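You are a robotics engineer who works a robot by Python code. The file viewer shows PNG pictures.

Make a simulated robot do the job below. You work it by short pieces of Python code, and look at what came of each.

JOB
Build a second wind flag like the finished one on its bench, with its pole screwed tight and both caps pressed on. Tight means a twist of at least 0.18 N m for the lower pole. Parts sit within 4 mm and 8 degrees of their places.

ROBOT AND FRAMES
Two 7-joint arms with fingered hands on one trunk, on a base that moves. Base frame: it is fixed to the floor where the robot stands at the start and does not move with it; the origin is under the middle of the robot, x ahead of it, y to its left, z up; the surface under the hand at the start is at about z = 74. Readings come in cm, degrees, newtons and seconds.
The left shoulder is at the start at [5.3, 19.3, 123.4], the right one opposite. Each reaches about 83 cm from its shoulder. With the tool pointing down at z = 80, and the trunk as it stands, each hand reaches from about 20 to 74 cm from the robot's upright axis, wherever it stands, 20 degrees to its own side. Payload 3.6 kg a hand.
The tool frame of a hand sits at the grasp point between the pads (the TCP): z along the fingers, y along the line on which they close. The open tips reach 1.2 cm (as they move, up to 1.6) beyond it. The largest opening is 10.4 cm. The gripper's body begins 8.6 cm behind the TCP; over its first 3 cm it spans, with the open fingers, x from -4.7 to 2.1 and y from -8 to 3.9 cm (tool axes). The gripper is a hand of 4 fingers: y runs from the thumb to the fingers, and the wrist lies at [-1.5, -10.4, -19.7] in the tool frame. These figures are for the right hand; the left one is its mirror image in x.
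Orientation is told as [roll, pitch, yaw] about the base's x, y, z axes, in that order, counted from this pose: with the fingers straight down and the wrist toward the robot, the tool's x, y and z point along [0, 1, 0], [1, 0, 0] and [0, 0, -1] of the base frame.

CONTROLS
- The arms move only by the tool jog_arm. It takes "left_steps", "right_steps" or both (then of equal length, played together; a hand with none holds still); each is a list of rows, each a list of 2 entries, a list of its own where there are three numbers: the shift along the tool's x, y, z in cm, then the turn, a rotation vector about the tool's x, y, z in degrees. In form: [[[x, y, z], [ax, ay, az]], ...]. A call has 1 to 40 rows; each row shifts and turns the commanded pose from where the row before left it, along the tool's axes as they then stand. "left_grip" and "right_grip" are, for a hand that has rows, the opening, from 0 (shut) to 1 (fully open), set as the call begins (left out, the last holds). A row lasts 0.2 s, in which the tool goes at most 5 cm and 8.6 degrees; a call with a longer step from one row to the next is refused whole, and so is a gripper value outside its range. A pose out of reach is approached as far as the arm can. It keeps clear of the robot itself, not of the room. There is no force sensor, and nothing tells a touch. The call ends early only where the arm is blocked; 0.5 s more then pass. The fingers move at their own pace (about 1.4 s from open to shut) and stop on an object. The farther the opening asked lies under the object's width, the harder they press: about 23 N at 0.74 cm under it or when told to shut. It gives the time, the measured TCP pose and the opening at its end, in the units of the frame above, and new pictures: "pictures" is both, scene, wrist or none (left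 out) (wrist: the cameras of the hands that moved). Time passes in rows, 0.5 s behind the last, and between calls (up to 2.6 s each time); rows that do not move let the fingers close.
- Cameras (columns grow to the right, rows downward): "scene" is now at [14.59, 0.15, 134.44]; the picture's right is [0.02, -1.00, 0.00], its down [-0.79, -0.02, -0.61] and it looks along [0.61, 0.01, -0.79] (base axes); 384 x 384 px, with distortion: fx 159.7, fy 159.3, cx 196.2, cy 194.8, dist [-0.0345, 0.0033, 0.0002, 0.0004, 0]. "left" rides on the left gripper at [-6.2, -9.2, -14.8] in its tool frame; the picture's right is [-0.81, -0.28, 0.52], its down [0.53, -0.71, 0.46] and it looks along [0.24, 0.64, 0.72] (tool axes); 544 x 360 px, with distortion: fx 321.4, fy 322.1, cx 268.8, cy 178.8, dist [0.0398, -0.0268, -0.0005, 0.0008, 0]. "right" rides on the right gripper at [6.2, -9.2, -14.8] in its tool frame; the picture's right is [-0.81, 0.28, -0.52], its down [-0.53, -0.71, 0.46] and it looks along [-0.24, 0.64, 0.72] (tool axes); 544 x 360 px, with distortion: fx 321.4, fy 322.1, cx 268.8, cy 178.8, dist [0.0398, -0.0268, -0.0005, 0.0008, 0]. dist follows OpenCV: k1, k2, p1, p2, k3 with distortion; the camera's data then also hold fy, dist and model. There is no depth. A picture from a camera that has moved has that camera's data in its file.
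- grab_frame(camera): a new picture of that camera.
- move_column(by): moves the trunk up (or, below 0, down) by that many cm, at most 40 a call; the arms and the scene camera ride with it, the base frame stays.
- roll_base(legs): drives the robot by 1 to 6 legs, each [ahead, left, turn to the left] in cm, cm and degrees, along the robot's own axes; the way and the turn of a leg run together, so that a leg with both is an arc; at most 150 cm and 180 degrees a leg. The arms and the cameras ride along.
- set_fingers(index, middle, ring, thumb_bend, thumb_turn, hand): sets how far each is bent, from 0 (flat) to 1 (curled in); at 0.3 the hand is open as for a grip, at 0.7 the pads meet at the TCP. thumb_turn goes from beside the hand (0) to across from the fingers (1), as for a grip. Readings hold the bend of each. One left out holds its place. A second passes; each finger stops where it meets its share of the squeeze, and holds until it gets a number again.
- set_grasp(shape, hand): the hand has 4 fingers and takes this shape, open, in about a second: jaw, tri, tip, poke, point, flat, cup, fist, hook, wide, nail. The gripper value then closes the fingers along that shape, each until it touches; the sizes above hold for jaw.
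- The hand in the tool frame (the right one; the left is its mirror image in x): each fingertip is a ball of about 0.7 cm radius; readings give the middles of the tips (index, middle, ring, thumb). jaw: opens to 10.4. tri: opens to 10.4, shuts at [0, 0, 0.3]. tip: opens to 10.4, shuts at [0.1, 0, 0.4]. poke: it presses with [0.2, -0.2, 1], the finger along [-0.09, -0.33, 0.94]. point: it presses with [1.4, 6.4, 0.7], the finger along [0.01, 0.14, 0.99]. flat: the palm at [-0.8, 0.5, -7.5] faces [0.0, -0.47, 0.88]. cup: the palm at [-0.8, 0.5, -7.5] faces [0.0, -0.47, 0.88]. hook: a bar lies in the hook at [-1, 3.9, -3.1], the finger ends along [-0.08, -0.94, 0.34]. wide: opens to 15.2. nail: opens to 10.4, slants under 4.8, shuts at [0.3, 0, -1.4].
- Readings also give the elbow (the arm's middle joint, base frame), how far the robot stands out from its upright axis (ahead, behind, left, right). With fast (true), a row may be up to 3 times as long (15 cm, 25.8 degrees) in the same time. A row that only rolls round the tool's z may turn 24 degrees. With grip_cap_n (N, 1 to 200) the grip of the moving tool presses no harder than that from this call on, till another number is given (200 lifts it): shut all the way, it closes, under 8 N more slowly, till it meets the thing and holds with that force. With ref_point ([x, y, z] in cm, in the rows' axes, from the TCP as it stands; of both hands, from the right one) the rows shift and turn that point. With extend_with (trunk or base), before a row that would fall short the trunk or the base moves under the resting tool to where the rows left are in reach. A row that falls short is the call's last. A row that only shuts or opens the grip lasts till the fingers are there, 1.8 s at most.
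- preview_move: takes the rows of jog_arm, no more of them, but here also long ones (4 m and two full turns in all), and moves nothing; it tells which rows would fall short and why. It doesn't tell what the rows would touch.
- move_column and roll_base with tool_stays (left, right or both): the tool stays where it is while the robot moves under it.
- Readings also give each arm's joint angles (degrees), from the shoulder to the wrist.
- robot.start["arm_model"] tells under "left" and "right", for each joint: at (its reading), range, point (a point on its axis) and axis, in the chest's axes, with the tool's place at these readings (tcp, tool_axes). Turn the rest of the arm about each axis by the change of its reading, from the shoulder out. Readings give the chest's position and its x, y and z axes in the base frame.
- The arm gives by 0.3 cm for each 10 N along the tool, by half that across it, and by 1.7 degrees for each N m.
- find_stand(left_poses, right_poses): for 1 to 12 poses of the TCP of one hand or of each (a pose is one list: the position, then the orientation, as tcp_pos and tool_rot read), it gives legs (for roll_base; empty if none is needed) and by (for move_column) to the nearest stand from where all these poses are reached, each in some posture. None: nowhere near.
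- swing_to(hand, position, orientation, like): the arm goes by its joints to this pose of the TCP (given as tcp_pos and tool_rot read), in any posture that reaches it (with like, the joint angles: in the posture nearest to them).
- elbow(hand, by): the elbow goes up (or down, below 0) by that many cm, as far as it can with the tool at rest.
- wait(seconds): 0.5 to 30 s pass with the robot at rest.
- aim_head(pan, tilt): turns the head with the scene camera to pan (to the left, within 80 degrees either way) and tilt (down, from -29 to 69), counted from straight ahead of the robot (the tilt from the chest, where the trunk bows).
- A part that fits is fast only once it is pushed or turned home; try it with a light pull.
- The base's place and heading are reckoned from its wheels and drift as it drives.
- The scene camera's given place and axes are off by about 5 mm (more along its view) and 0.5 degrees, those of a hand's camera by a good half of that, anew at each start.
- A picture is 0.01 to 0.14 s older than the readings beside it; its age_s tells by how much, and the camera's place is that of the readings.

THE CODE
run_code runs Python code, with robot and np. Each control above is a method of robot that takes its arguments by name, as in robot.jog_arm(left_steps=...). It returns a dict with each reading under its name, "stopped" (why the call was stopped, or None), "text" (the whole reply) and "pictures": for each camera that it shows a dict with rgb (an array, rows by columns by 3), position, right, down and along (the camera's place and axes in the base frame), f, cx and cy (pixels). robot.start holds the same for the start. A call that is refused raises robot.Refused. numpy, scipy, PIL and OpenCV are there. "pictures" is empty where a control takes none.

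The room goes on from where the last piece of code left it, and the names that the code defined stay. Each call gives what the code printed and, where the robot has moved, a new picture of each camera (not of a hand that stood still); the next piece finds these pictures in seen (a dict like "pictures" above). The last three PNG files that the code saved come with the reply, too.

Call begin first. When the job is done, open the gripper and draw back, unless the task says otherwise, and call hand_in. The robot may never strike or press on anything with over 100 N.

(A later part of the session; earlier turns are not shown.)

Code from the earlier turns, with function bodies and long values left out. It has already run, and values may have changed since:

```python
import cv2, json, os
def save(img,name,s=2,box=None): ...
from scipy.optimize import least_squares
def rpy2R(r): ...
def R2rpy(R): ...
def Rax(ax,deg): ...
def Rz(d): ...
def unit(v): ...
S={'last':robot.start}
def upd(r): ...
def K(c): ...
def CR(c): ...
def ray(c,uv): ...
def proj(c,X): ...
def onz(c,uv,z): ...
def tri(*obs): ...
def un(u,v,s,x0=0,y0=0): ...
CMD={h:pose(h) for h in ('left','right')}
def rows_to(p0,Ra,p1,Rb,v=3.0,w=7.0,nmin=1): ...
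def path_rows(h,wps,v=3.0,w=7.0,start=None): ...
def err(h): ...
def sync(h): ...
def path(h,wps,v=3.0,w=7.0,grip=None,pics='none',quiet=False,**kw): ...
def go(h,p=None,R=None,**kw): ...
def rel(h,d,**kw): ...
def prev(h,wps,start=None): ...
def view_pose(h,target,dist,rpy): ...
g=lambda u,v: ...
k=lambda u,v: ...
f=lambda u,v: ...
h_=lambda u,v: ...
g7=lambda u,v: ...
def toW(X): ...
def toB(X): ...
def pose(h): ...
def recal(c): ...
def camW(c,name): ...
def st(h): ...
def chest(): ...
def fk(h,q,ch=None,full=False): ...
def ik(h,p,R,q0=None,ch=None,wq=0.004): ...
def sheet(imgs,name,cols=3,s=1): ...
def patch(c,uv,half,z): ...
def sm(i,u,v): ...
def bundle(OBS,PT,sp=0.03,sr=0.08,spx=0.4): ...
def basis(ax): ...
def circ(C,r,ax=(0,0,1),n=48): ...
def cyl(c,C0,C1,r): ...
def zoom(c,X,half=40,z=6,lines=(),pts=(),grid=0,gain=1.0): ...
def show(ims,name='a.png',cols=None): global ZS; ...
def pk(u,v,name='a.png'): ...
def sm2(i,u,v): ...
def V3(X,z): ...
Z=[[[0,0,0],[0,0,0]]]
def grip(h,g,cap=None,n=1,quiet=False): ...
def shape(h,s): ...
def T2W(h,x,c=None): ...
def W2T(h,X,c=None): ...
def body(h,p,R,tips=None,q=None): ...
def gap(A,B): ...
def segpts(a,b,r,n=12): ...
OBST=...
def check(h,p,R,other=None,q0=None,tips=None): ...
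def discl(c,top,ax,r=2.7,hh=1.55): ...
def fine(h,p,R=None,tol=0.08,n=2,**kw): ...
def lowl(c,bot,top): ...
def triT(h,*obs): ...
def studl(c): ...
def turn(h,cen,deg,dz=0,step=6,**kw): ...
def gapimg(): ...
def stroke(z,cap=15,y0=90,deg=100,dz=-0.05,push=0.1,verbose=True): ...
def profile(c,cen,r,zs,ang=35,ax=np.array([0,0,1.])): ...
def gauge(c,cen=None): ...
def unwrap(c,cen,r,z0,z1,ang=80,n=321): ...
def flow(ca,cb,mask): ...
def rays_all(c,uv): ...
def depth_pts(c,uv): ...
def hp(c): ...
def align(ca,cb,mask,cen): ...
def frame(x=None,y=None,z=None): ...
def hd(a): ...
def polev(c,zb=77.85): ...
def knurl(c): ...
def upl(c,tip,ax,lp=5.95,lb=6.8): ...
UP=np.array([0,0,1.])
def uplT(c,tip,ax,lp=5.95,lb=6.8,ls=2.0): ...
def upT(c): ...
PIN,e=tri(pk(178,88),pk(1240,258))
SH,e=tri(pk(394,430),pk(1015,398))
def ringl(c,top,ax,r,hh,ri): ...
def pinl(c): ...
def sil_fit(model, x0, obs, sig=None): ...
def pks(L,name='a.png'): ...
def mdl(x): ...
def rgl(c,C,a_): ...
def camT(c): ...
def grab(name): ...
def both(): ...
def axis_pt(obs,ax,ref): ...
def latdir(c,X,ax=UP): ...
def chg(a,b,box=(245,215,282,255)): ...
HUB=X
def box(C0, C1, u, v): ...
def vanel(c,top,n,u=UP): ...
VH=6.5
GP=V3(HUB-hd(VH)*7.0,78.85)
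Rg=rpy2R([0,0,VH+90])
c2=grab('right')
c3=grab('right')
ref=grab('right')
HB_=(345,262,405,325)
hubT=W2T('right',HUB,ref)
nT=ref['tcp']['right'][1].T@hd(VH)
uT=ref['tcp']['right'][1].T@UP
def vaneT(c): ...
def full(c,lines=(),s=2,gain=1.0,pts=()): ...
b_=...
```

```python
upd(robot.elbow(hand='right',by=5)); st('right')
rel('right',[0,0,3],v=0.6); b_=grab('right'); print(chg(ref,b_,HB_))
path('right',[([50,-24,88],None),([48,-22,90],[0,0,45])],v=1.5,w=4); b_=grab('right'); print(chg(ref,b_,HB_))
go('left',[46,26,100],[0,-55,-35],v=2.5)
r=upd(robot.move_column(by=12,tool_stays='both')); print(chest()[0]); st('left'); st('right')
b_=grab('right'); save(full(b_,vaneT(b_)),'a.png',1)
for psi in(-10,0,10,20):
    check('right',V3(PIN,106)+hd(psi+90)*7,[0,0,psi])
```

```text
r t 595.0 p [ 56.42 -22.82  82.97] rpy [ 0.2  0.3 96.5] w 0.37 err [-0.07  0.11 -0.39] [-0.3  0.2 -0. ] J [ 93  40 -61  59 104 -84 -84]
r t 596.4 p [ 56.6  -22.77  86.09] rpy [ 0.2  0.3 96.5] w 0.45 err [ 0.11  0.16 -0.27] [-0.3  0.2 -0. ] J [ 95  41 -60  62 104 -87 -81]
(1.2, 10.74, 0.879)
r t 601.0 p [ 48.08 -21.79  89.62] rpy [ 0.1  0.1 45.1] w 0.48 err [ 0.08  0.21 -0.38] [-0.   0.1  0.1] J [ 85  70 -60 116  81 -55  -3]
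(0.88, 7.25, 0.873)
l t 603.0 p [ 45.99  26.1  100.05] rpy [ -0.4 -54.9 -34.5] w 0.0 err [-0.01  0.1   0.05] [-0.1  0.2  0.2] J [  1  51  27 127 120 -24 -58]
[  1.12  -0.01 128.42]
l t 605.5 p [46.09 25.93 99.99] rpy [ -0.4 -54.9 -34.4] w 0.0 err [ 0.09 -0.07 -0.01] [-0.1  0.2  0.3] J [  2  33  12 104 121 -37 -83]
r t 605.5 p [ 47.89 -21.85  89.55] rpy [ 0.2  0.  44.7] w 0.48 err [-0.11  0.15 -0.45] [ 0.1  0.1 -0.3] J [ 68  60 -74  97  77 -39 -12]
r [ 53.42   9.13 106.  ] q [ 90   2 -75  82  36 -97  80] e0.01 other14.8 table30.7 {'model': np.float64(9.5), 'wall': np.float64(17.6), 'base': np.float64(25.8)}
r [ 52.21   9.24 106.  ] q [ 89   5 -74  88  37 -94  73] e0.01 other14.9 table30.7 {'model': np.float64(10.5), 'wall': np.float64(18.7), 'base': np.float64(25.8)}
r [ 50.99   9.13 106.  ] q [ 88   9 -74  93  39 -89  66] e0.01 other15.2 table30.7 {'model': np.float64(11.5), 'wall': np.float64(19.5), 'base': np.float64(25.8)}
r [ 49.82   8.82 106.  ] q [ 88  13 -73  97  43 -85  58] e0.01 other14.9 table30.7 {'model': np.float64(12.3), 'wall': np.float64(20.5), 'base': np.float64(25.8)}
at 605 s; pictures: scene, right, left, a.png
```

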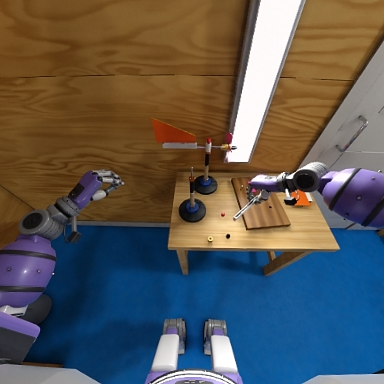

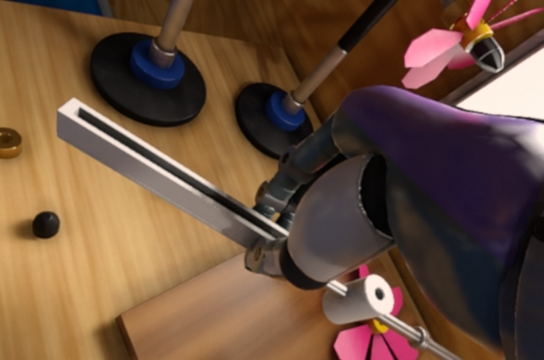

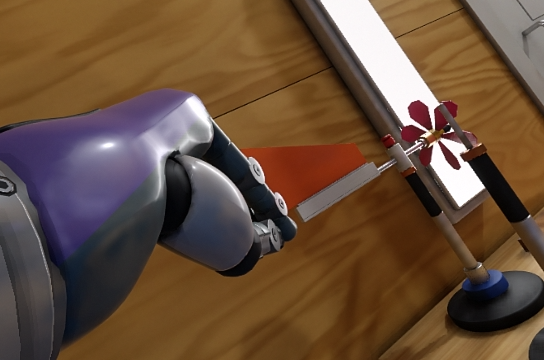

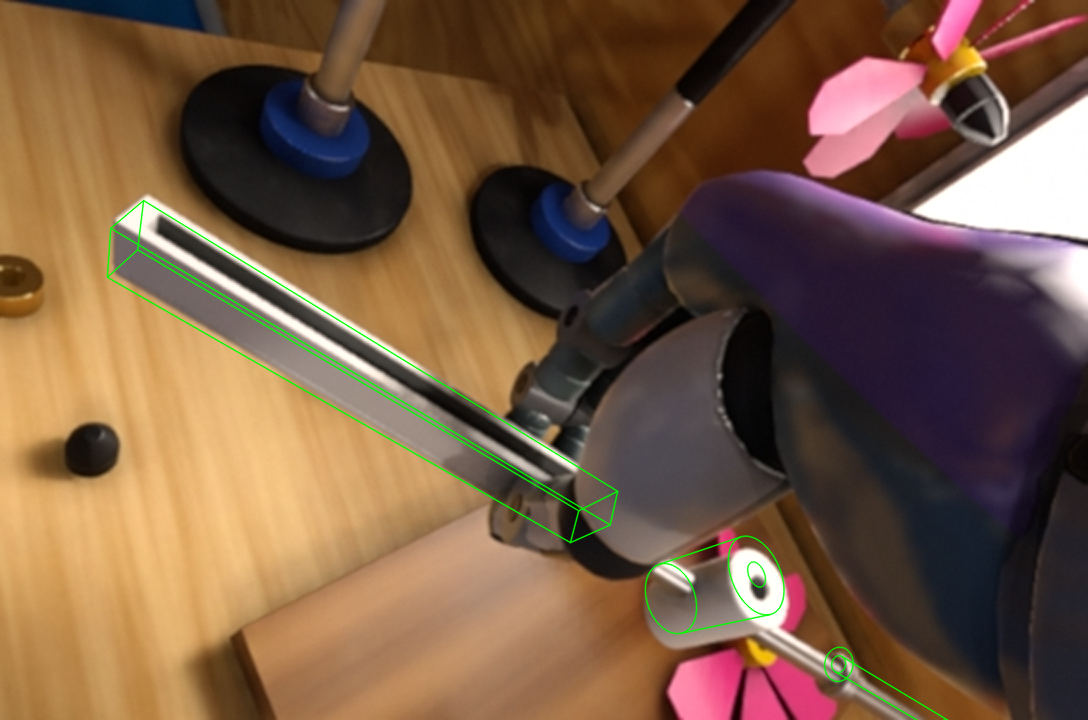

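```python
grip('right',0,cap=22,n=2)
upd(robot.elbow(hand='right',by=-6))
TP=V3(PIN,106.5)+hd(100)*7
for o,d in(([0,-70,-15],27),([0,-70,-25],27),([0,-65,-5],28)):
    check('left',*view_pose('left',PIN+[0,0,0.5],d,o),other=(TP-[0,0,7],[0,0,10]))
path('right',[([47,-19,100],[0,0,25]),([48,-10,107],[0,0,15]),(TP,[0,0,10])],v=1.8,w=4)
```

```text
grip 0 w 0.33 tips [[0.92, 0.79, 0.36], [-0.5, 0.76, 0.31], [-2.49, -0.36, -6.49], [0.0, -1.29, 0.31]] bend [0.7, 0.69, 1.0, 0.68, 1.0]
l [ 45.24  12.87 101.55] q [  -4   -5    5  117  113  -23 -111] e0.00 other1.7 table24.0 {'model': np.float64(18.4), 'wall': np.float64(28.4), 'base': np.float64(23.6)}
l [ 47.19  13.92 101.55] q [   2    6    6  111  117  -29 -103] e0.00 other1.9 table26.6 {'model': np.float64(16.0), 'wall': np.float64(25.9), 'base': np.float64(23.5)}
l [ 42.48  11.67 102.3 ] q [ -12   -8   -4  127  101   -7 -108] e0.00 other2.8 table25.2 {'model': np.float64(21.4), 'wall': np.float64(31.5), 'base': np.float64(24.9)}
r t 613.6 p [ 51.07   9.35 106.18] rpy [-0.1 -0.1 10.2] w 0.3 err [ 0.08  0.22 -0.32] [-0.1 -0.1  0.2] J [ 78   4 -61  92  28 -96  55]
at 614 s; pictures: scene, right
```

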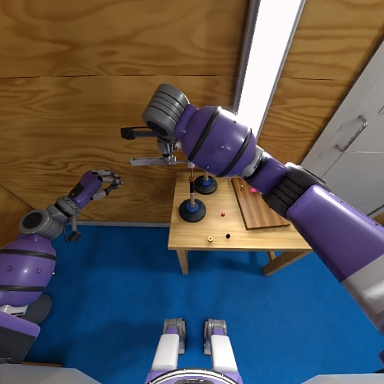

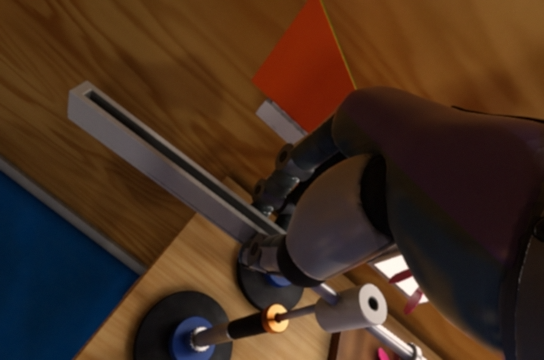

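```python
OBST['vane']=np.vstack([segpts(V3(PIN,z)+hd(a_)*19,V3(PIN,z)-hd(a_)*11,1.2,30) for z in(98.5,102,106) for a_ in(95,105)])
OBST['pole']=segpts(V3(PIN,76),V3(PIN,102),1.1,25)
for o,d,dz in(([0,-65,-15],32,-3),([0,-60,-10],31,-4),([0,-70,-20],33,-2)):
    p,R=view_pose('left',PIN+[0,0,dz],d,o); check('left',p,R,other=(TP-[0,0,7],[0,0,10]))
```

```text
l [40.51 14.57 98.49] q [ -13   -4    8  120  114  -25 -111] e0.00 other7.1 table23.7 {'model': np.float64(23.5), 'wall': np.float64(33.0), 'base': np.float64(23.6), 'vane': np.float64(4.5), 'pole': np.float64(14.2)}
l [40.47 13.25 98.75] q [ -15    2   -3  126  102   -7 -101] e0.00 other6.4 table23.1 {'model': np.float64(23.7), 'wall': np.float64(33.3), 'base': np.float64(23.2), 'vane': np.float64(5.1), 'pole': np.float64(13.3)}
l [40.82 15.93 98.07] q [ -10   -3   13  113  123  -38 -116] e0.00 other7.9 table99.0 {'model': np.float64(23.2), 'wall': np.float64(32.5), 'base': np.float64(23.8), 'vane': np.float64(3.7), 'pole': np.float64(15.1)}
at 614 s; pictures: none, as the robot has not moved
```

```python
p,R=view_pose('left',PIN+[0,0,-4],31,[0,-60,-10])
path('left',[([41,22,97],[0,-58,-25]),(p,R)],v=2)
c2,c3=both()
def pinl(c): return cyl(c,SH+[0,0,.9],PIN,.28)
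show([zoom(c2,PIN+[0,0,2],45,8,gain=1.4,lines=pinl(c2)),zoom(c3,(335,305),72,5,gain=1.4,lines=pinl(c3))])
```

```text
l t 616.0 p [40.64 13.43 98.78] rpy [  0.2 -59.8  -9.9] w 0.0 err [0.17 0.18 0.03] [0.1 0.2 0.3] J [ -15    5   -5  126  103   -3 -101]
at 616 s; pictures: scene, left, a.png
```

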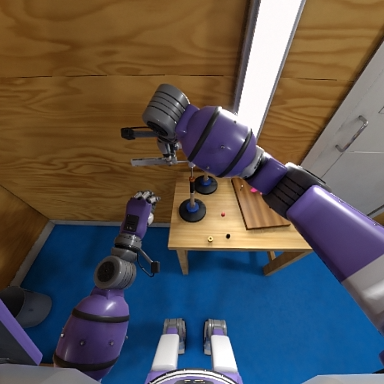

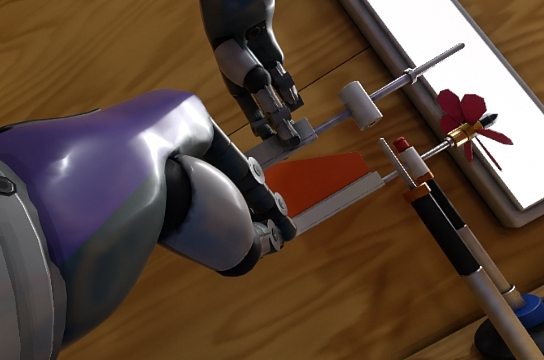

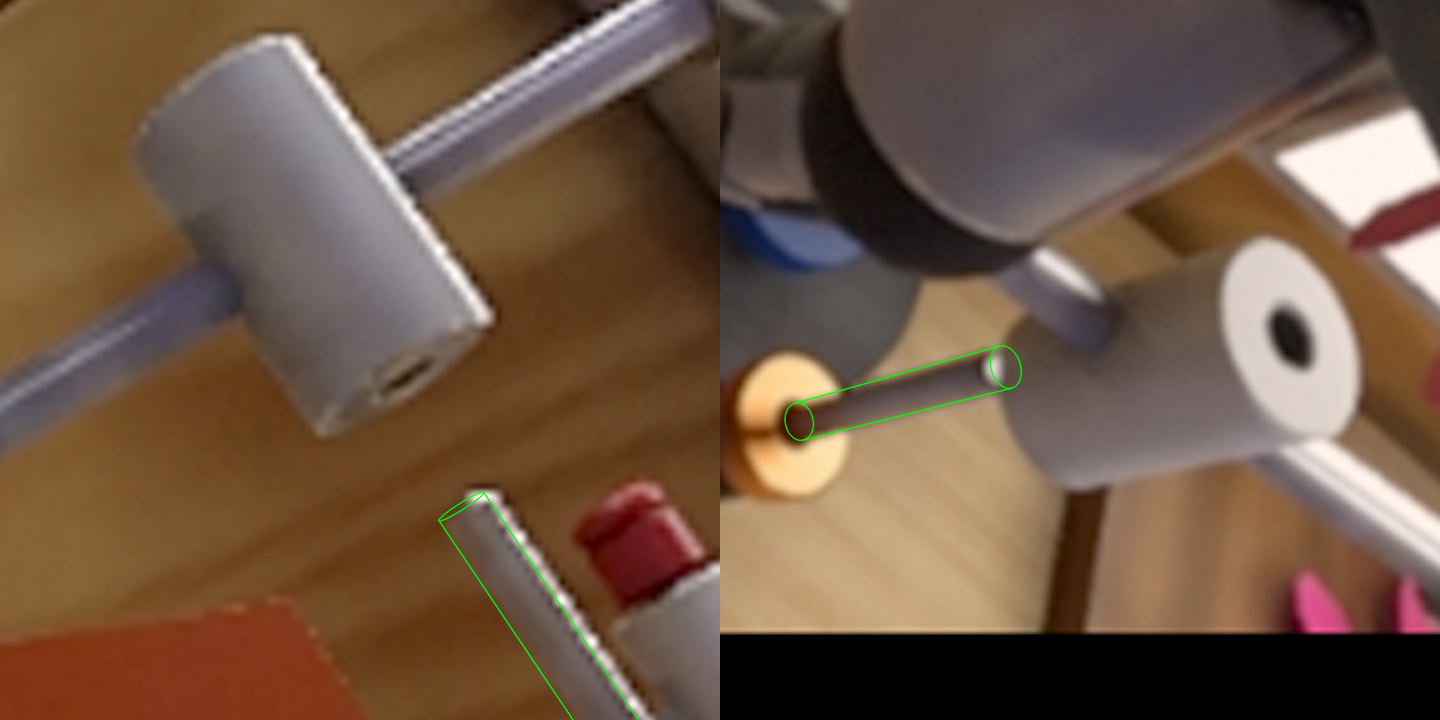

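```python
def fit_hub(o1,o2,bot_l,top_r,x0):
    from scipy.spatial import ConvexHull
    def ends(x):
        ax=unit([x[3],x[4],1]); return x[:3],x[:3]+ax*x[6],ax
    def f(x):
        b,t,ax=ends(x); r_=x[5]; X=np.vstack([circ(b,r_-.06,ax),circ(b+ax*.06,r_,ax),circ(t,r_-.06,ax),circ(t-ax*.06,r_,ax)]); out=[]
        for c,U in(o1,o2):
            hq=ConvexHull(proj(c,X)).equations; out.append((np.array(U)@hq[:,:2].T+hq[:,2]).max(1))
        if bot_l: out.append(2*(proj(bot_l[0],b)-bot_l[1]))
        if top_r: out.append(2*(proj(top_r[0],t)-top_r[1]))
        return np.concatenate(out)
    s=least_squares(f,np.array(x0,float),diff_step=1e-5); print('rms',np.sqrt(np.mean(s.fun**2)),'r,h',s.x[5:]); return ends(s.x)
o1=pks([(135,148),(160,195),(280,365),(318,432),(400,408),(492,322),(440,240),(340,95),(298,40),(215,58)])
o2=pks([(1262,236),(1180,262),(1135,276),(1010,335),(1003,390),(1030,455),(1072,488),(1160,474),(1240,457),(1340,428),(1360,375),(1335,290)])
hb,ht,hax=fit_hub(o1,o2,pk(402,378),pk(1291,335),[52,2.3,103.6,0.01,0.01,1.1,3.7]); print(hb,ht,np.degrees(hax[:2]))
pn,e=tri(pk(472,505),pk(1000,368)); print(pn,e)
```

```text
rms 0.6379257529013943 r,h [1.11 3.89]
[ 51.54   2.13 103.34] [ 51.61   2.2  107.23] [1.13 1.03]
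[ 52.18   2.19 101.8 ] [0.06 0.06]
at 616 s; pictures: none, as the robot has not moved
```

```python
def place(h,X,Xt,a=None,at=None,**kw):
    # move the held point X to Xt, turning axis a into at
    p,R=CMD[h]; Q=np.eye(3)
    if a is not None:
        n=np.cross(a,at); 
        if np.linalg.norm(n)>1e-6: Q=Rax(n,np.degrees(np.arcsin(np.linalg.norm(n))))
    pm=p+err(h)[0]
    return go(h,p+(Xt+Q@(pm-X))-pm,Q@R,**kw)
hbT=W2T('right',hb,c3); haT=c3['tcp']['right'][1].T@hax
place('right',hb,pn+[0,0,0.55],hax,UP,v=0.5)
c2,c3=both()
def hubl(c):
    b=T2W('right',hbT,c); a_=c['tcp']['right'][1]@haT; return cyl(c,b,b+a_*3.85,1.1)+[circ(b,.35,a_),circ(b+a_*3.85,.35,a_)]
def pinl(c): return cyl(c,V3(pn,96.8),pn,.28)
show([zoom(c2,PIN+[0,0,2],40,9,gain=1.4,lines=pinl(c2)+hubl(c2)),zoom(c3,(335,305),60,6,gain=1.4,lines=pinl(c3)+hubl(c3))])
print(T2W('right',hbT,c3)-pn)
```

```text
r t 616.8 p [ 51.67   9.44 105.15] rpy [ 0.6 -1.1 10.1] w 0.52 err [ 0.09  0.3  -0.48] [-0.2  0.1  0.1] J [ 77   5 -61  92  27 -93  56]
[ 0.03 -0.06  0.61]
at 617 s; pictures: scene, right, a.png
```

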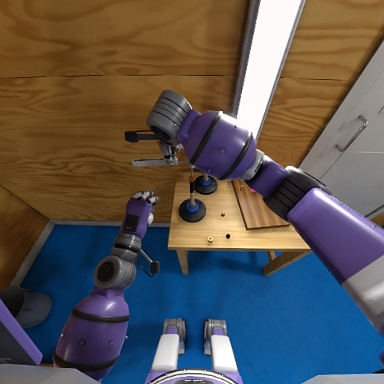

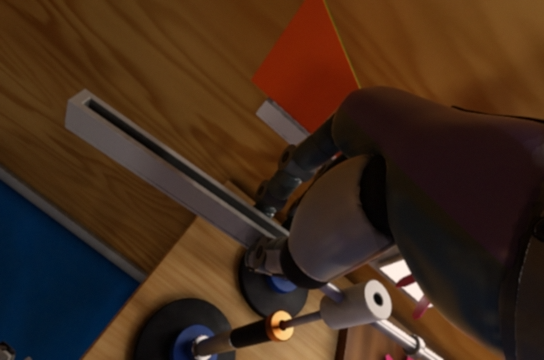

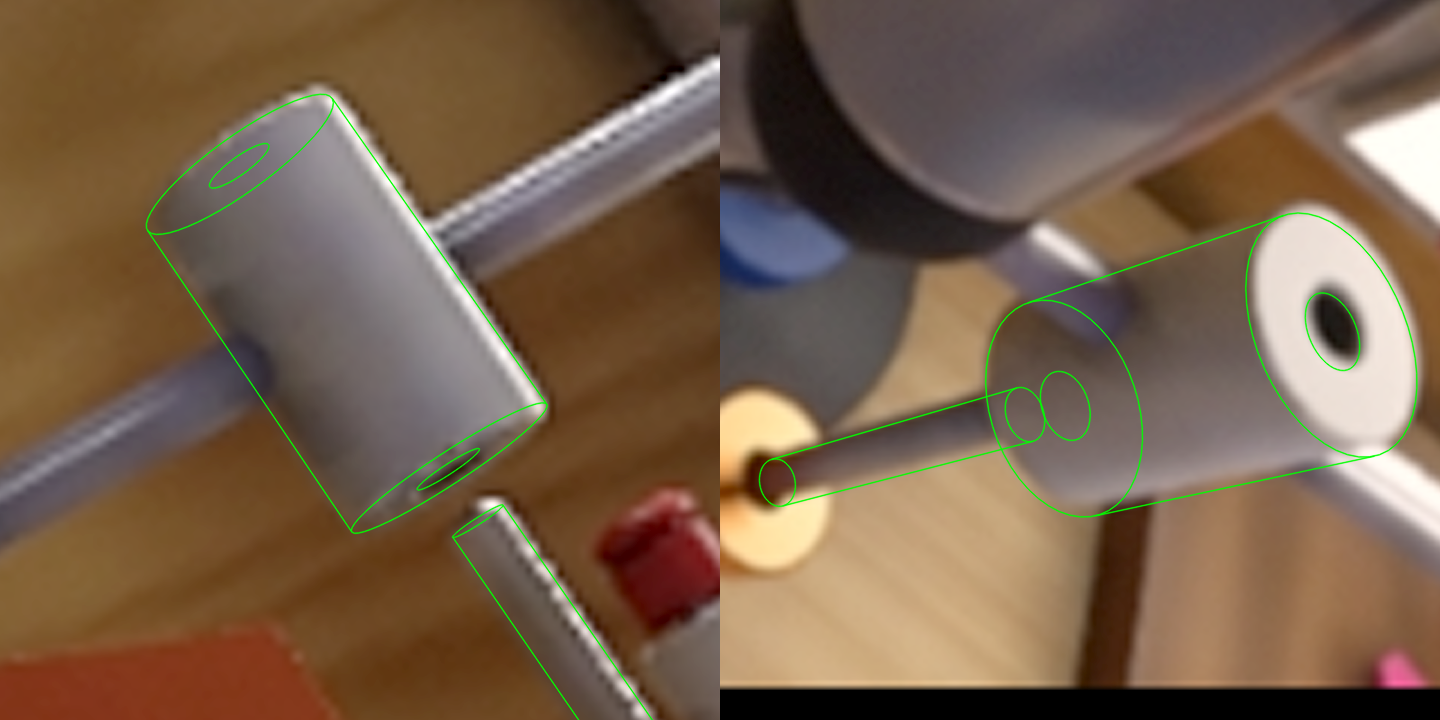

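```python
ref=c3; HB_=(350,272,400,326); CL=[]
for dz in(0.3,0.3,0.3,0.4):
    rel('right',[0,0,-dz],v=0.2); a_,b_=both(); k_=chg(ref,b_,HB_); print(k_); CL.append(a_)
    if np.hypot(*k_[:2])>4: break
show([zoom(c,PIN+[0,0,1],36,5,gain=1.4) for c in CL])
```

```text
r t 617.7 p [ 51.73   9.32 104.92] rpy [ 0.6 -1.2 10.1] w 0.52 err [ 0.15  0.18 -0.41] [-0.2  0.   0.1] J [ 76   5 -62  92  27 -93  56]
(0.16, -0.15, 0.991)
r t 618.4 p [ 51.58   9.27 104.74] rpy [ 0.6 -1.2 10.1] w 0.41 err [-0.    0.13 -0.29] [-0.2  0.   0.1] J [ 76   5 -62  92  26 -93  56]
(1.4, -8.7, 0.867)
at 618 s; pictures: scene, right, a.png
```

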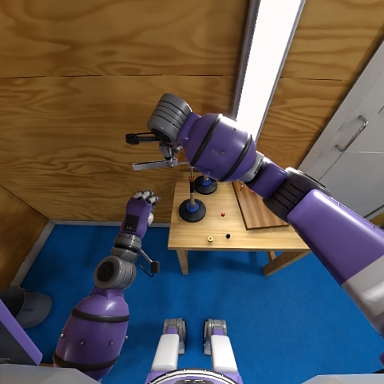

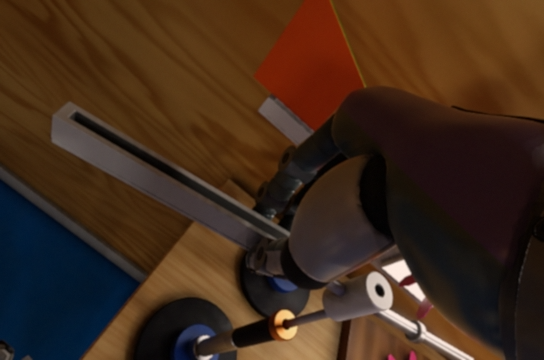

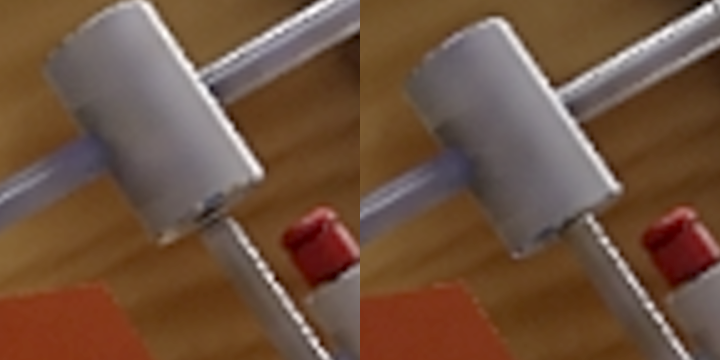

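```python
print(S['last']['right_fingertips'],S['last']['right_bend'])
rel('right',[0,0,0.3],v=0.3); print(S['last']['right_fingertips'],S['last']['right_bend'])
c2,c3=both(); print(chg(ref,c3,HB_))
show([zoom(c2,PIN+[0,0,2],40,9,gain=1.4,lines=pinl(c2)+hubl(c2)),zoom(c3,(335,300),60,6,gain=1.4,lines=pinl(c3)+hubl(c3))])
```

```text
[[0.82, 0.76, 0.34], [-1.04, 0.81, 0.35], [-2.49, -0.36, -6.49], [-0.16, -1.22, 0.32]] [0.7, 0.7, 1.0, 0.68, 1.0]
r t 618.9 p [ 51.62   9.28 104.83] rpy [ 0.6 -1.1 10.1] w 0.42 err [ 0.04  0.14 -0.5 ] [-0.2  0.1  0.1] J [ 76   5 -62  92  26 -93  56]
[[0.85, 0.74, 0.31], [-1.04, 0.81, 0.35], [-2.49, -0.36, -6.49], [-0.16, -1.22, 0.32]] [0.7, 0.7, 1.0, 0.68, 1.0]
(-0.61, -10.08, 0.833)
at 619 s; pictures: scene, a.png
```

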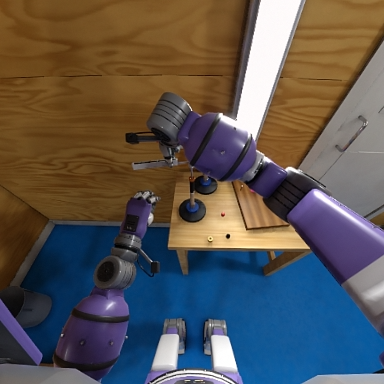

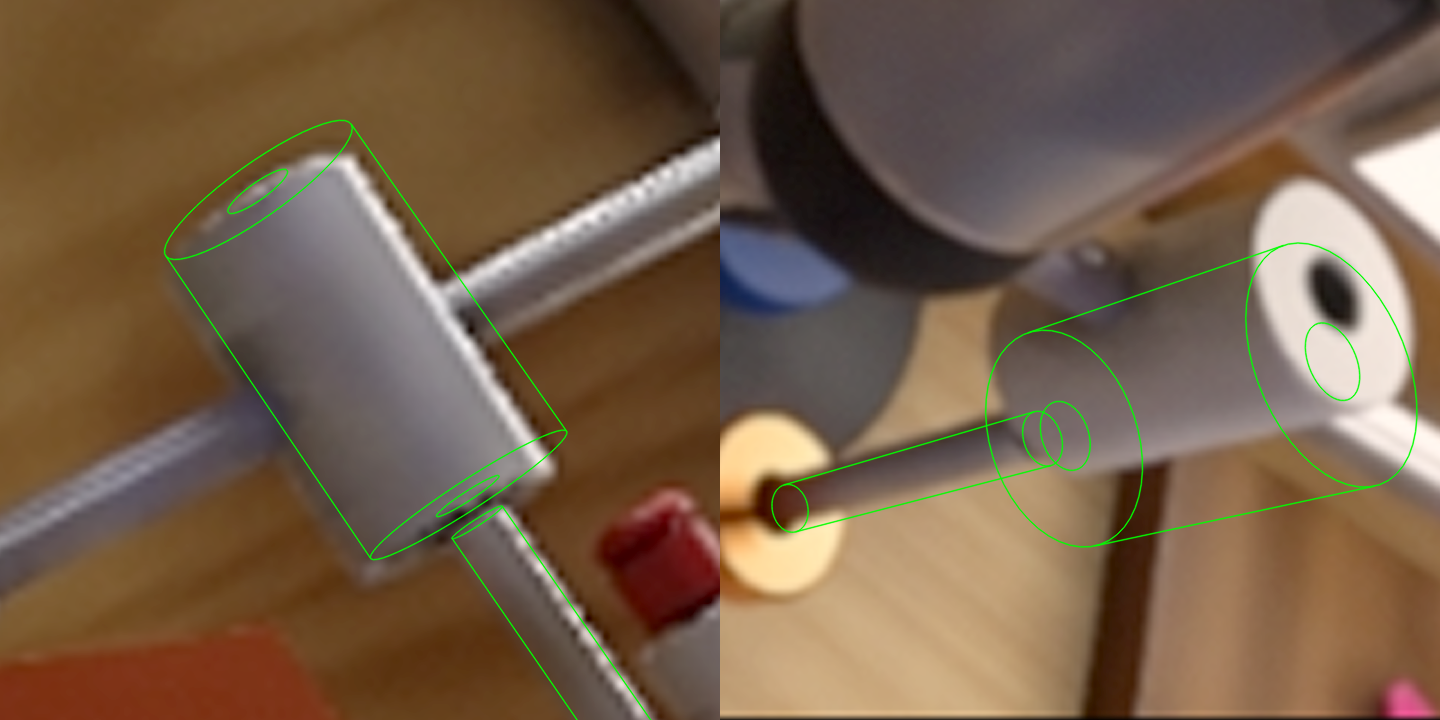

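```python
rel('right',[0,0,0.5],v=0.3,grip_cap_n=13,quiet=True); upd(robot.wait(seconds=2)); print(S['last']['right_fingertips'],S['last']['right_bend'])
c2,c3=both(); print(chg(ref,c3,HB_))
show([zoom(c2,PIN+[0,0,2],40,9,gain=1.4,lines=pinl(c2)),zoom(c3,(335,300),60,6,gain=1.4,lines=pinl(c3))])
```

```text
[[0.81, 0.89, 0.37], [-0.91, 0.84, 0.26], [-2.49, -0.36, -6.49], [-0.04, -1.24, 0.32]] [0.69, 0.69, 1.0, 0.68, 1.0]
(-4.72, -8.99, 0.828)
at 622 s; pictures: scene, right, a.png
```

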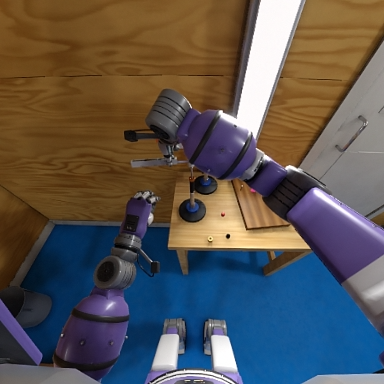

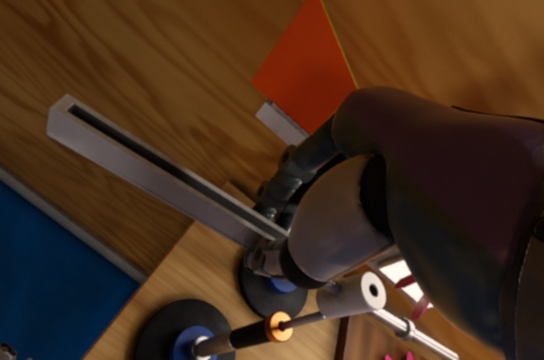

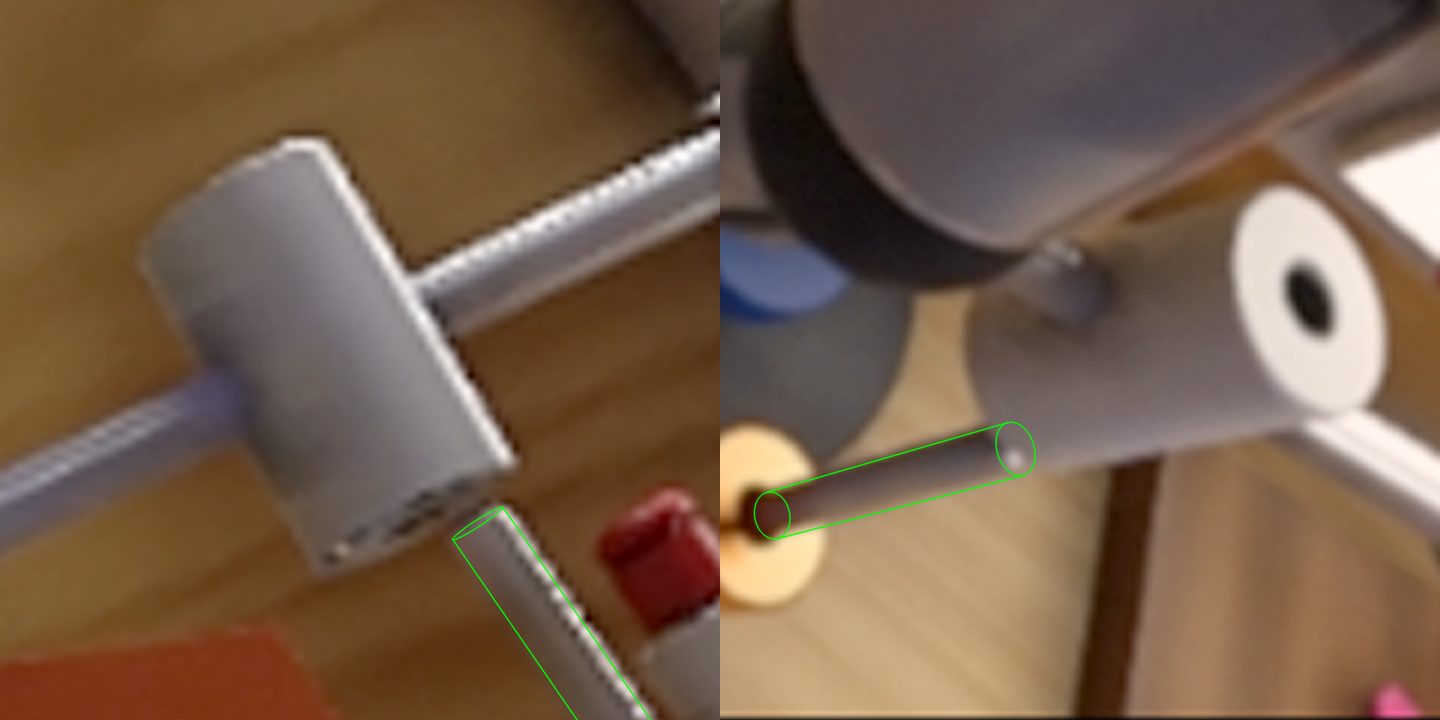

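```python
o1=pks([(141,258),(175,320),(270,490),(318,572),(420,530),(515,466),(455,360),(365,205),(325,143),(225,175)])
o2=pks([(1275,184),(1200,207),(1140,226),(972,300),(968,365),(1060,466),(1150,452),(1260,432),(1355,408),(1386,350),(1360,245)])
hb,ht,hax=fit_hub(o1,o2,pk(420,518),pk(1310,299),[52.7,2.3,102.2,0.01,0.01,1.1,3.8]); print(hb,ht,np.degrees(hax[:2]))
hbT=W2T('right',hb,c3); haT=c3['tcp']['right'][1].T@hax
rel('right',[0,0,0.3],quiet=True)
place('right',hb+[0,0,.3],pn+[0,0,0.5],hax,UP,v=0.4,w=1.5)
c2,c3=both()
show([zoom(c2,PIN+[0,0,2],40,9,gain=1.4,lines=pinl(c2)+hubl(c2)),zoom(c3,(335,300),60,6,gain=1.4,lines=pinl(c3)+hubl(c3))])
print(T2W('right',hbT,c3)-pn)
```

```text
rms 0.47939929638076006 r,h [1.11 3.93]
[ 53.01   2.45 102.23] [ 52.96   2.27 106.15] [-0.86 -2.53]
r t 623.3 p [ 51.     9.22 105.19] rpy [-1.7  0.2 10. ] w 0.52 err [ 0.2   0.2  -0.42] [-0.2  0.2 -0. ] J [ 77   4 -62  92  27 -96  55]
[ 0.16 -0.06  0.38]
at 623 s; pictures: scene, right, a.png
```

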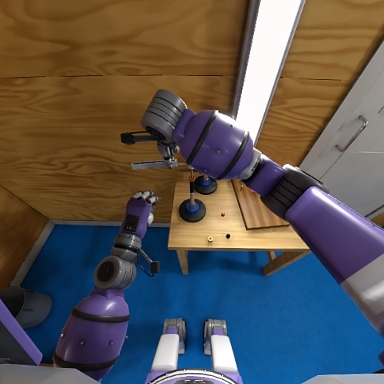

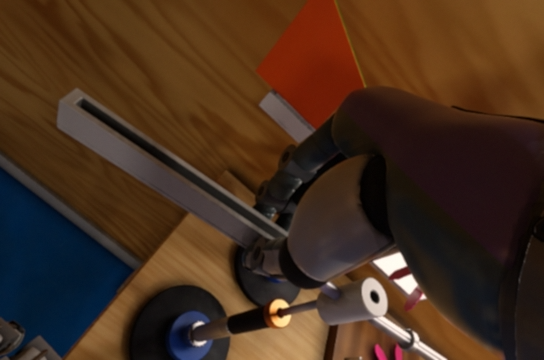

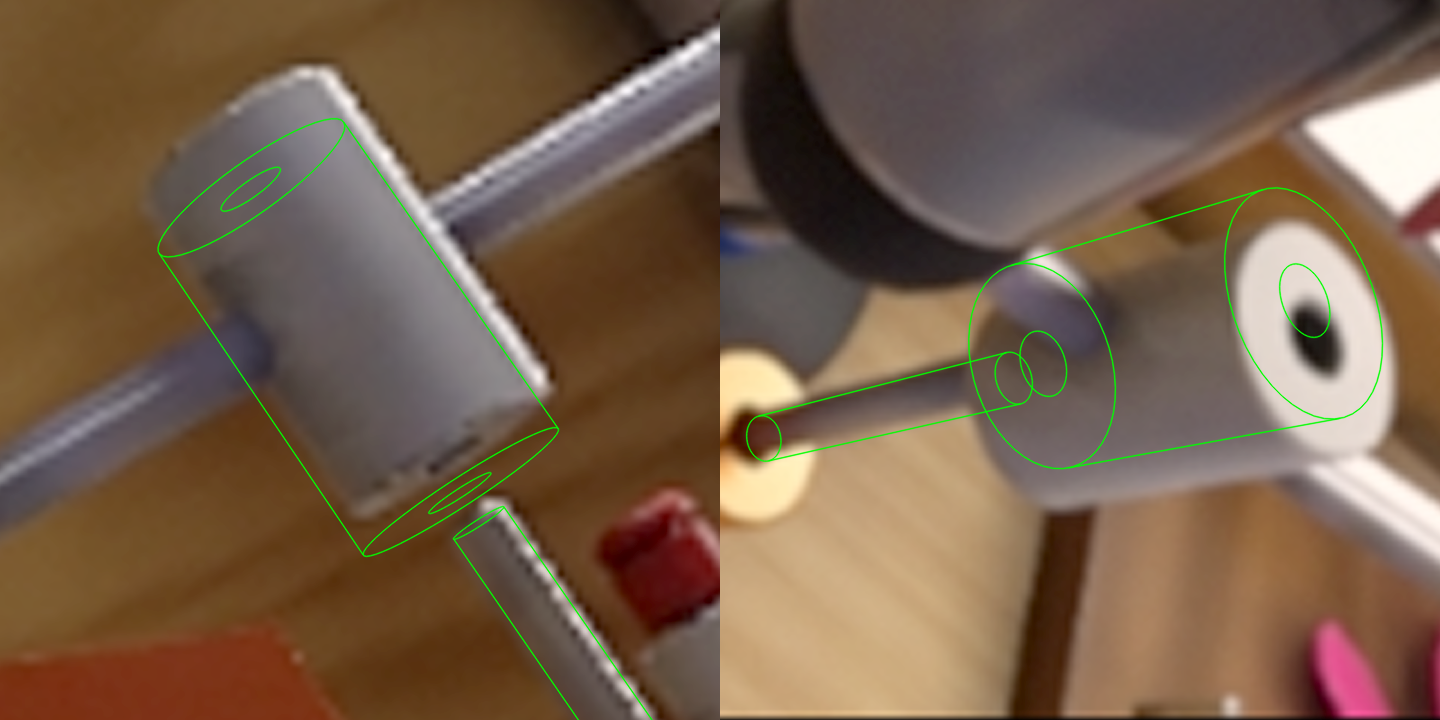

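```python
def hubuv(c,guess=(375,297)):
    g=c['rgb'].astype(np.float32).mean(2); x0,y0=int(guess[0])-28,int(guess[1])-28
    W_=g[y0:y0+56,x0:x0+56]; d=cv2.GaussianBlur(W_,(0,0),7)-cv2.GaussianBlur(W_,(0,0),2.2)
    mn=cv2.erode(cv2.GaussianBlur(W_,(0,0),1),np.ones((1,1)))
    ring=np.full_like(W_,1e9)
    for a_ in np.linspace(0,2*np.pi,12,endpoint=False):
        ring=np.minimum(ring,np.roll(mn,(int(round(11*np.sin(a_))),int(round(7*np.cos(a_)+3*np.sin(a_)))),(0,1)))
    sc_=ring-cv2.GaussianBlur(W_,(0,0),1.5); v,u=np.unravel_index(np.argmax(sc_),sc_.shape)
    yy,xx=np.mgrid[:56,:56]; m=((xx-u)**2+(yy-v)**2<=81); hi=np.percentile(W_[m],85); w=np.clip(0.6*hi-W_,0,None)*m
    return np.array([x0+(w*xx).sum()/w.sum(),y0+(w*yy).sum()/w.sum()])
print(hubuv(c3))
rel('right',[0,0,0.8],v=0.3,quiet=True); print('up',hubuv(grab('right')))
for i in range(4):
    upd(robot.jog_arm(right_steps=Z)); print('zero',hubuv(grab('right')),S['last']['right_bend'])
for i in range(6):
    rel('right',[0,0,0.2*(-1)**i],v=0.1,quiet=True); print('move',hubuv(grab('right')),S['last']['right_bend'])
```

```text
[374.18 296.51]
up [374.13 296.61]
zero [374.13 296.61] [0.69, 0.7, 1.0, 0.68, 1.0]
zero [374.13 296.61] [0.69, 0.7, 1.0, 0.68, 1.0]
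zero [374.12 296.61] [0.69, 0.7, 1.0, 0.68, 1.0]
zero [374.13 296.59] [0.69, 0.7, 1.0, 0.68, 1.0]
move [373.41 296.26] [0.69, 0.7, 1.0, 0.68, 1.0]
move [373.31 296.32] [0.69, 0.7, 1.0, 0.68, 1.0]
move [373.37 296.28] [0.69, 0.7, 1.0, 0.68, 1.0]
move [373.31 296.31] [0.69, 0.7, 1.0, 0.68, 1.0]
move [373.39 296.27] [0.69, 0.7, 1.0, 0.68, 1.0]
move [373.38 296.4 ] [0.69, 0.7, 1.0, 0.68, 1.0]
at 629 s; pictures: scene, right
```

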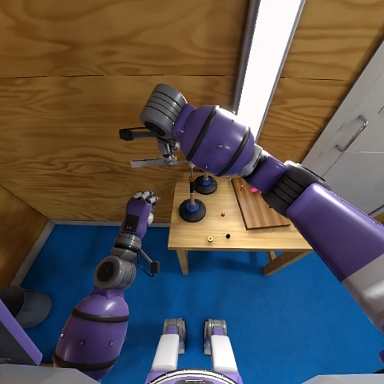

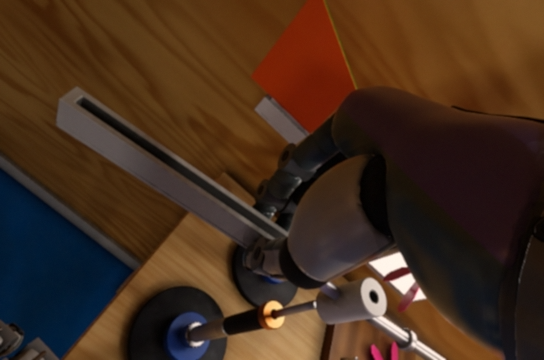

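```python
c2,c3=both()
show([zoom(c2,PIN+[0,0,2.6],45,8,gain=1.4,lines=pinl(c2)),zoom(c3,(335,300),60,6,gain=1.4,lines=pinl(c3))])
```

```text
at 629 s; pictures: a.png
```

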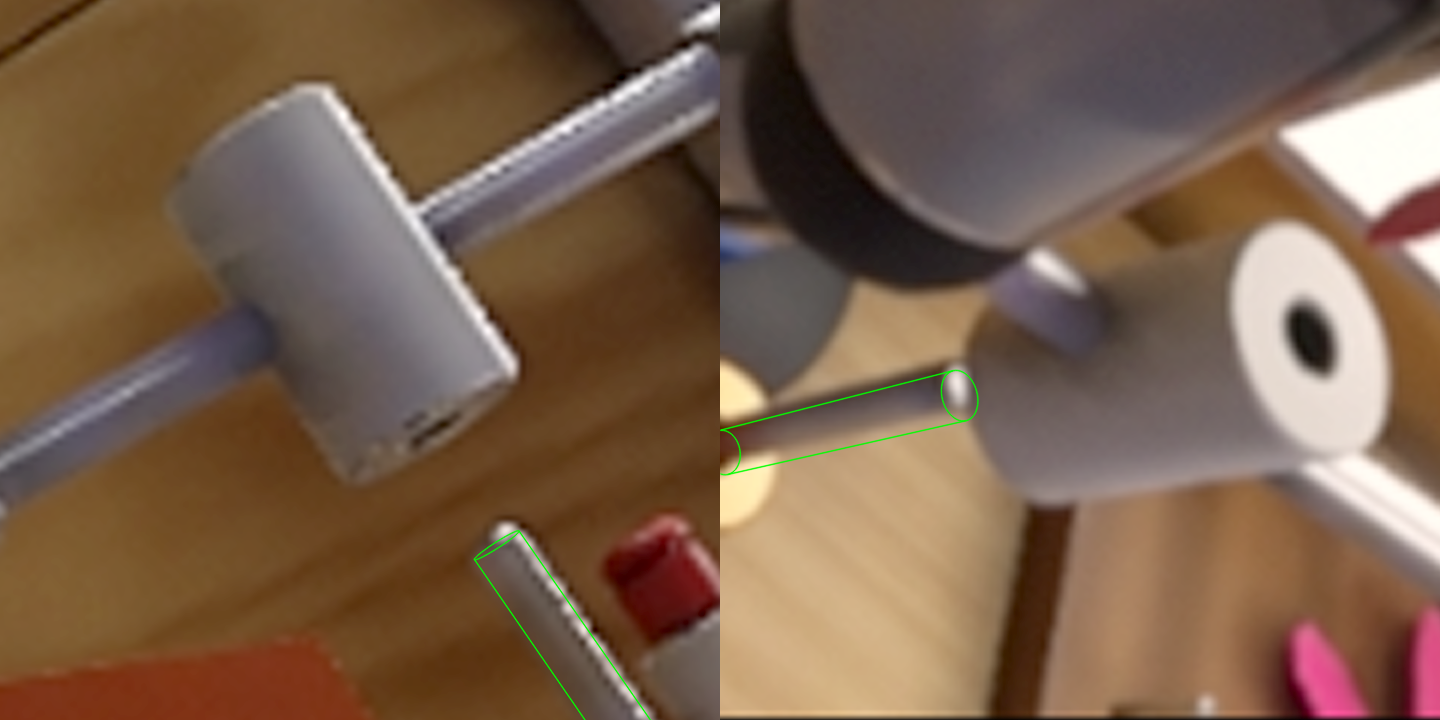

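```python
o1=pks([(166,206),(195,255),(300,410),(352,484),(435,445),(519,372),(465,275),(375,145),(330,90),(245,118)])
o2=pks([(1280,220),(1190,248),(1130,265),(972,335),(968,410),(1035,502),(1150,492),(1260,474),(1360,450),(1390,390),(1362,285)])
hb,ht,hax=fit_hub(o1,o2,pk(432,430),pk(1311,338),[52,2.3,103.2,0.01,0.01,1.1,3.8]); print(hb,ht,np.degrees(hax[:2]))
pn,e=tri(pk(495,540),pk(958,388)); print(pn,e)
hbT=W2T('right',hb,c3); haT=c3['tcp']['right'][1].T@hax
u0=hubuv(c3)
place('right',hb,pn+[0,0,0.45],hax,UP,v=0.08,w=0.3)
c2,c3=both(); print(hubuv(c3)-u0)
show([zoom(c2,PIN+[0,0,2],40,9,gain=1.4,lines=pinl(c2)+hubl(c2)),zoom(c3,(335,300),60,6,gain=1.4,lines=pinl(c3)+hubl(c3))])
print(T2W('right',hbT,c3)-pn)
```

```text
rms 0.4839538043319384 r,h [1.12 3.91]
[ 51.92   2.12 103.25] [ 51.94   2.11 107.16] [ 0.34 -0.04]
[ 52.22   2.21 101.84] [0.05 0.05]
r t 632.3 p [ 51.13   9.51 104.95] rpy [-1.7  0.1 10.2] w 0.54 err [ 0.04  0.39 -0.48] [-0.2  0.4  0.2] J [ 78   4 -63  91  27 -95  55]
[0.88 1.98]
[-0.22 -0.07  0.2 ]
at 632 s; pictures: scene, right, a.png
```

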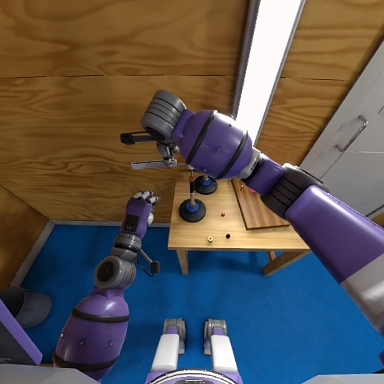

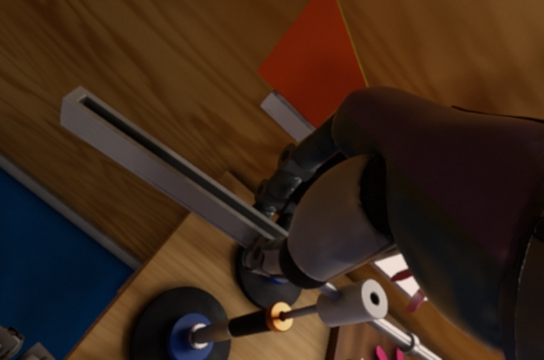

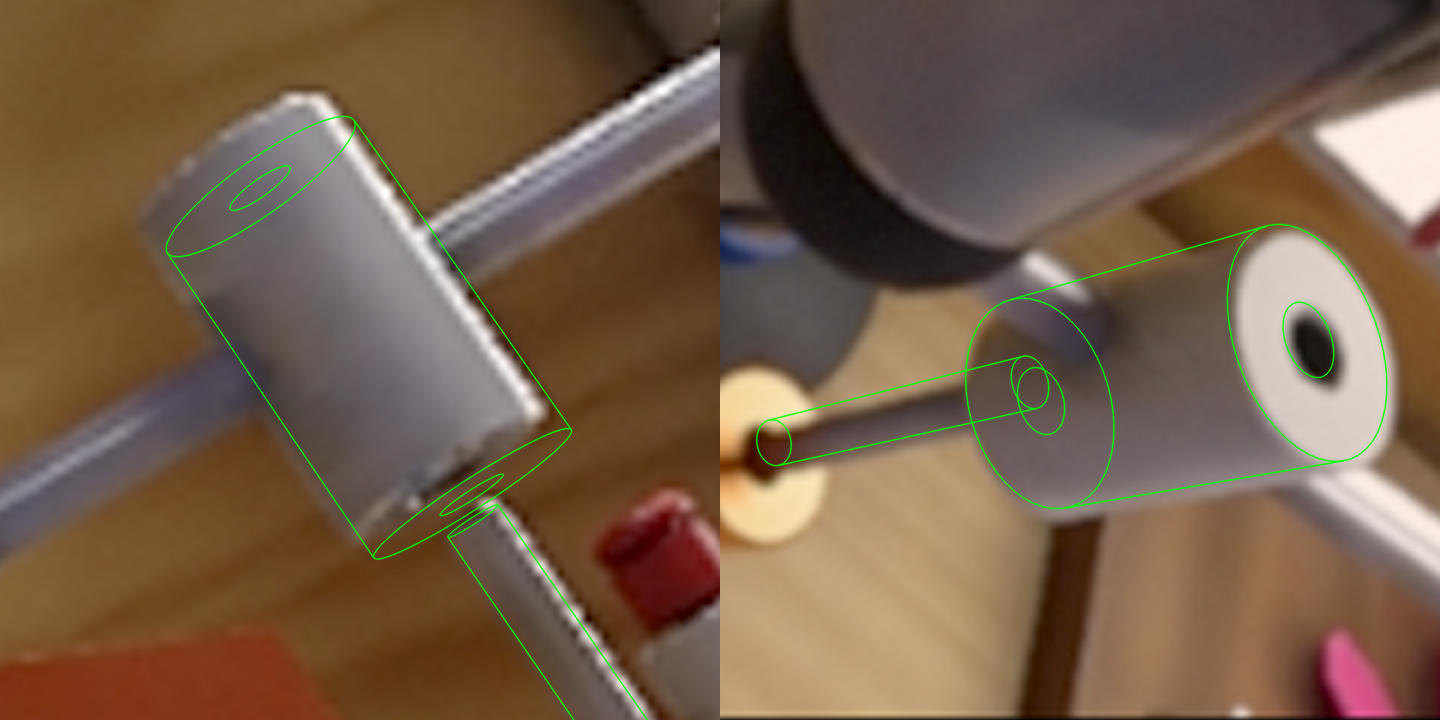

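```python
a_=axis_pt([pk(476,517),pk(955,408)],UP,pn); b_=axis_pt([pk(445,483),pk(1047,411)],UP,pn); print(a_-b_)
rel('right',a_-b_,v=0.06)
c2,c3=both(); print(hubuv(c3)-u0)
show([zoom(c2,PIN+[0,0,1],24,15,gain=1.4),zoom(c3,(335,300),60,6,gain=1.4,lines=pinl(c3)+hubl(c3))])
```

```text
[ 0.51 -0.2  -0.  ]
r t 634.4 p [ 51.57   9.19 105.03] rpy [-1.7  0.1 10.2] w 0.54 err [-0.02  0.26 -0.4 ] [-0.2  0.4  0.2] J [ 78   4 -62  90  27 -95  55]
[0.86 2.03]
at 634 s; pictures: scene, right, a.png
```

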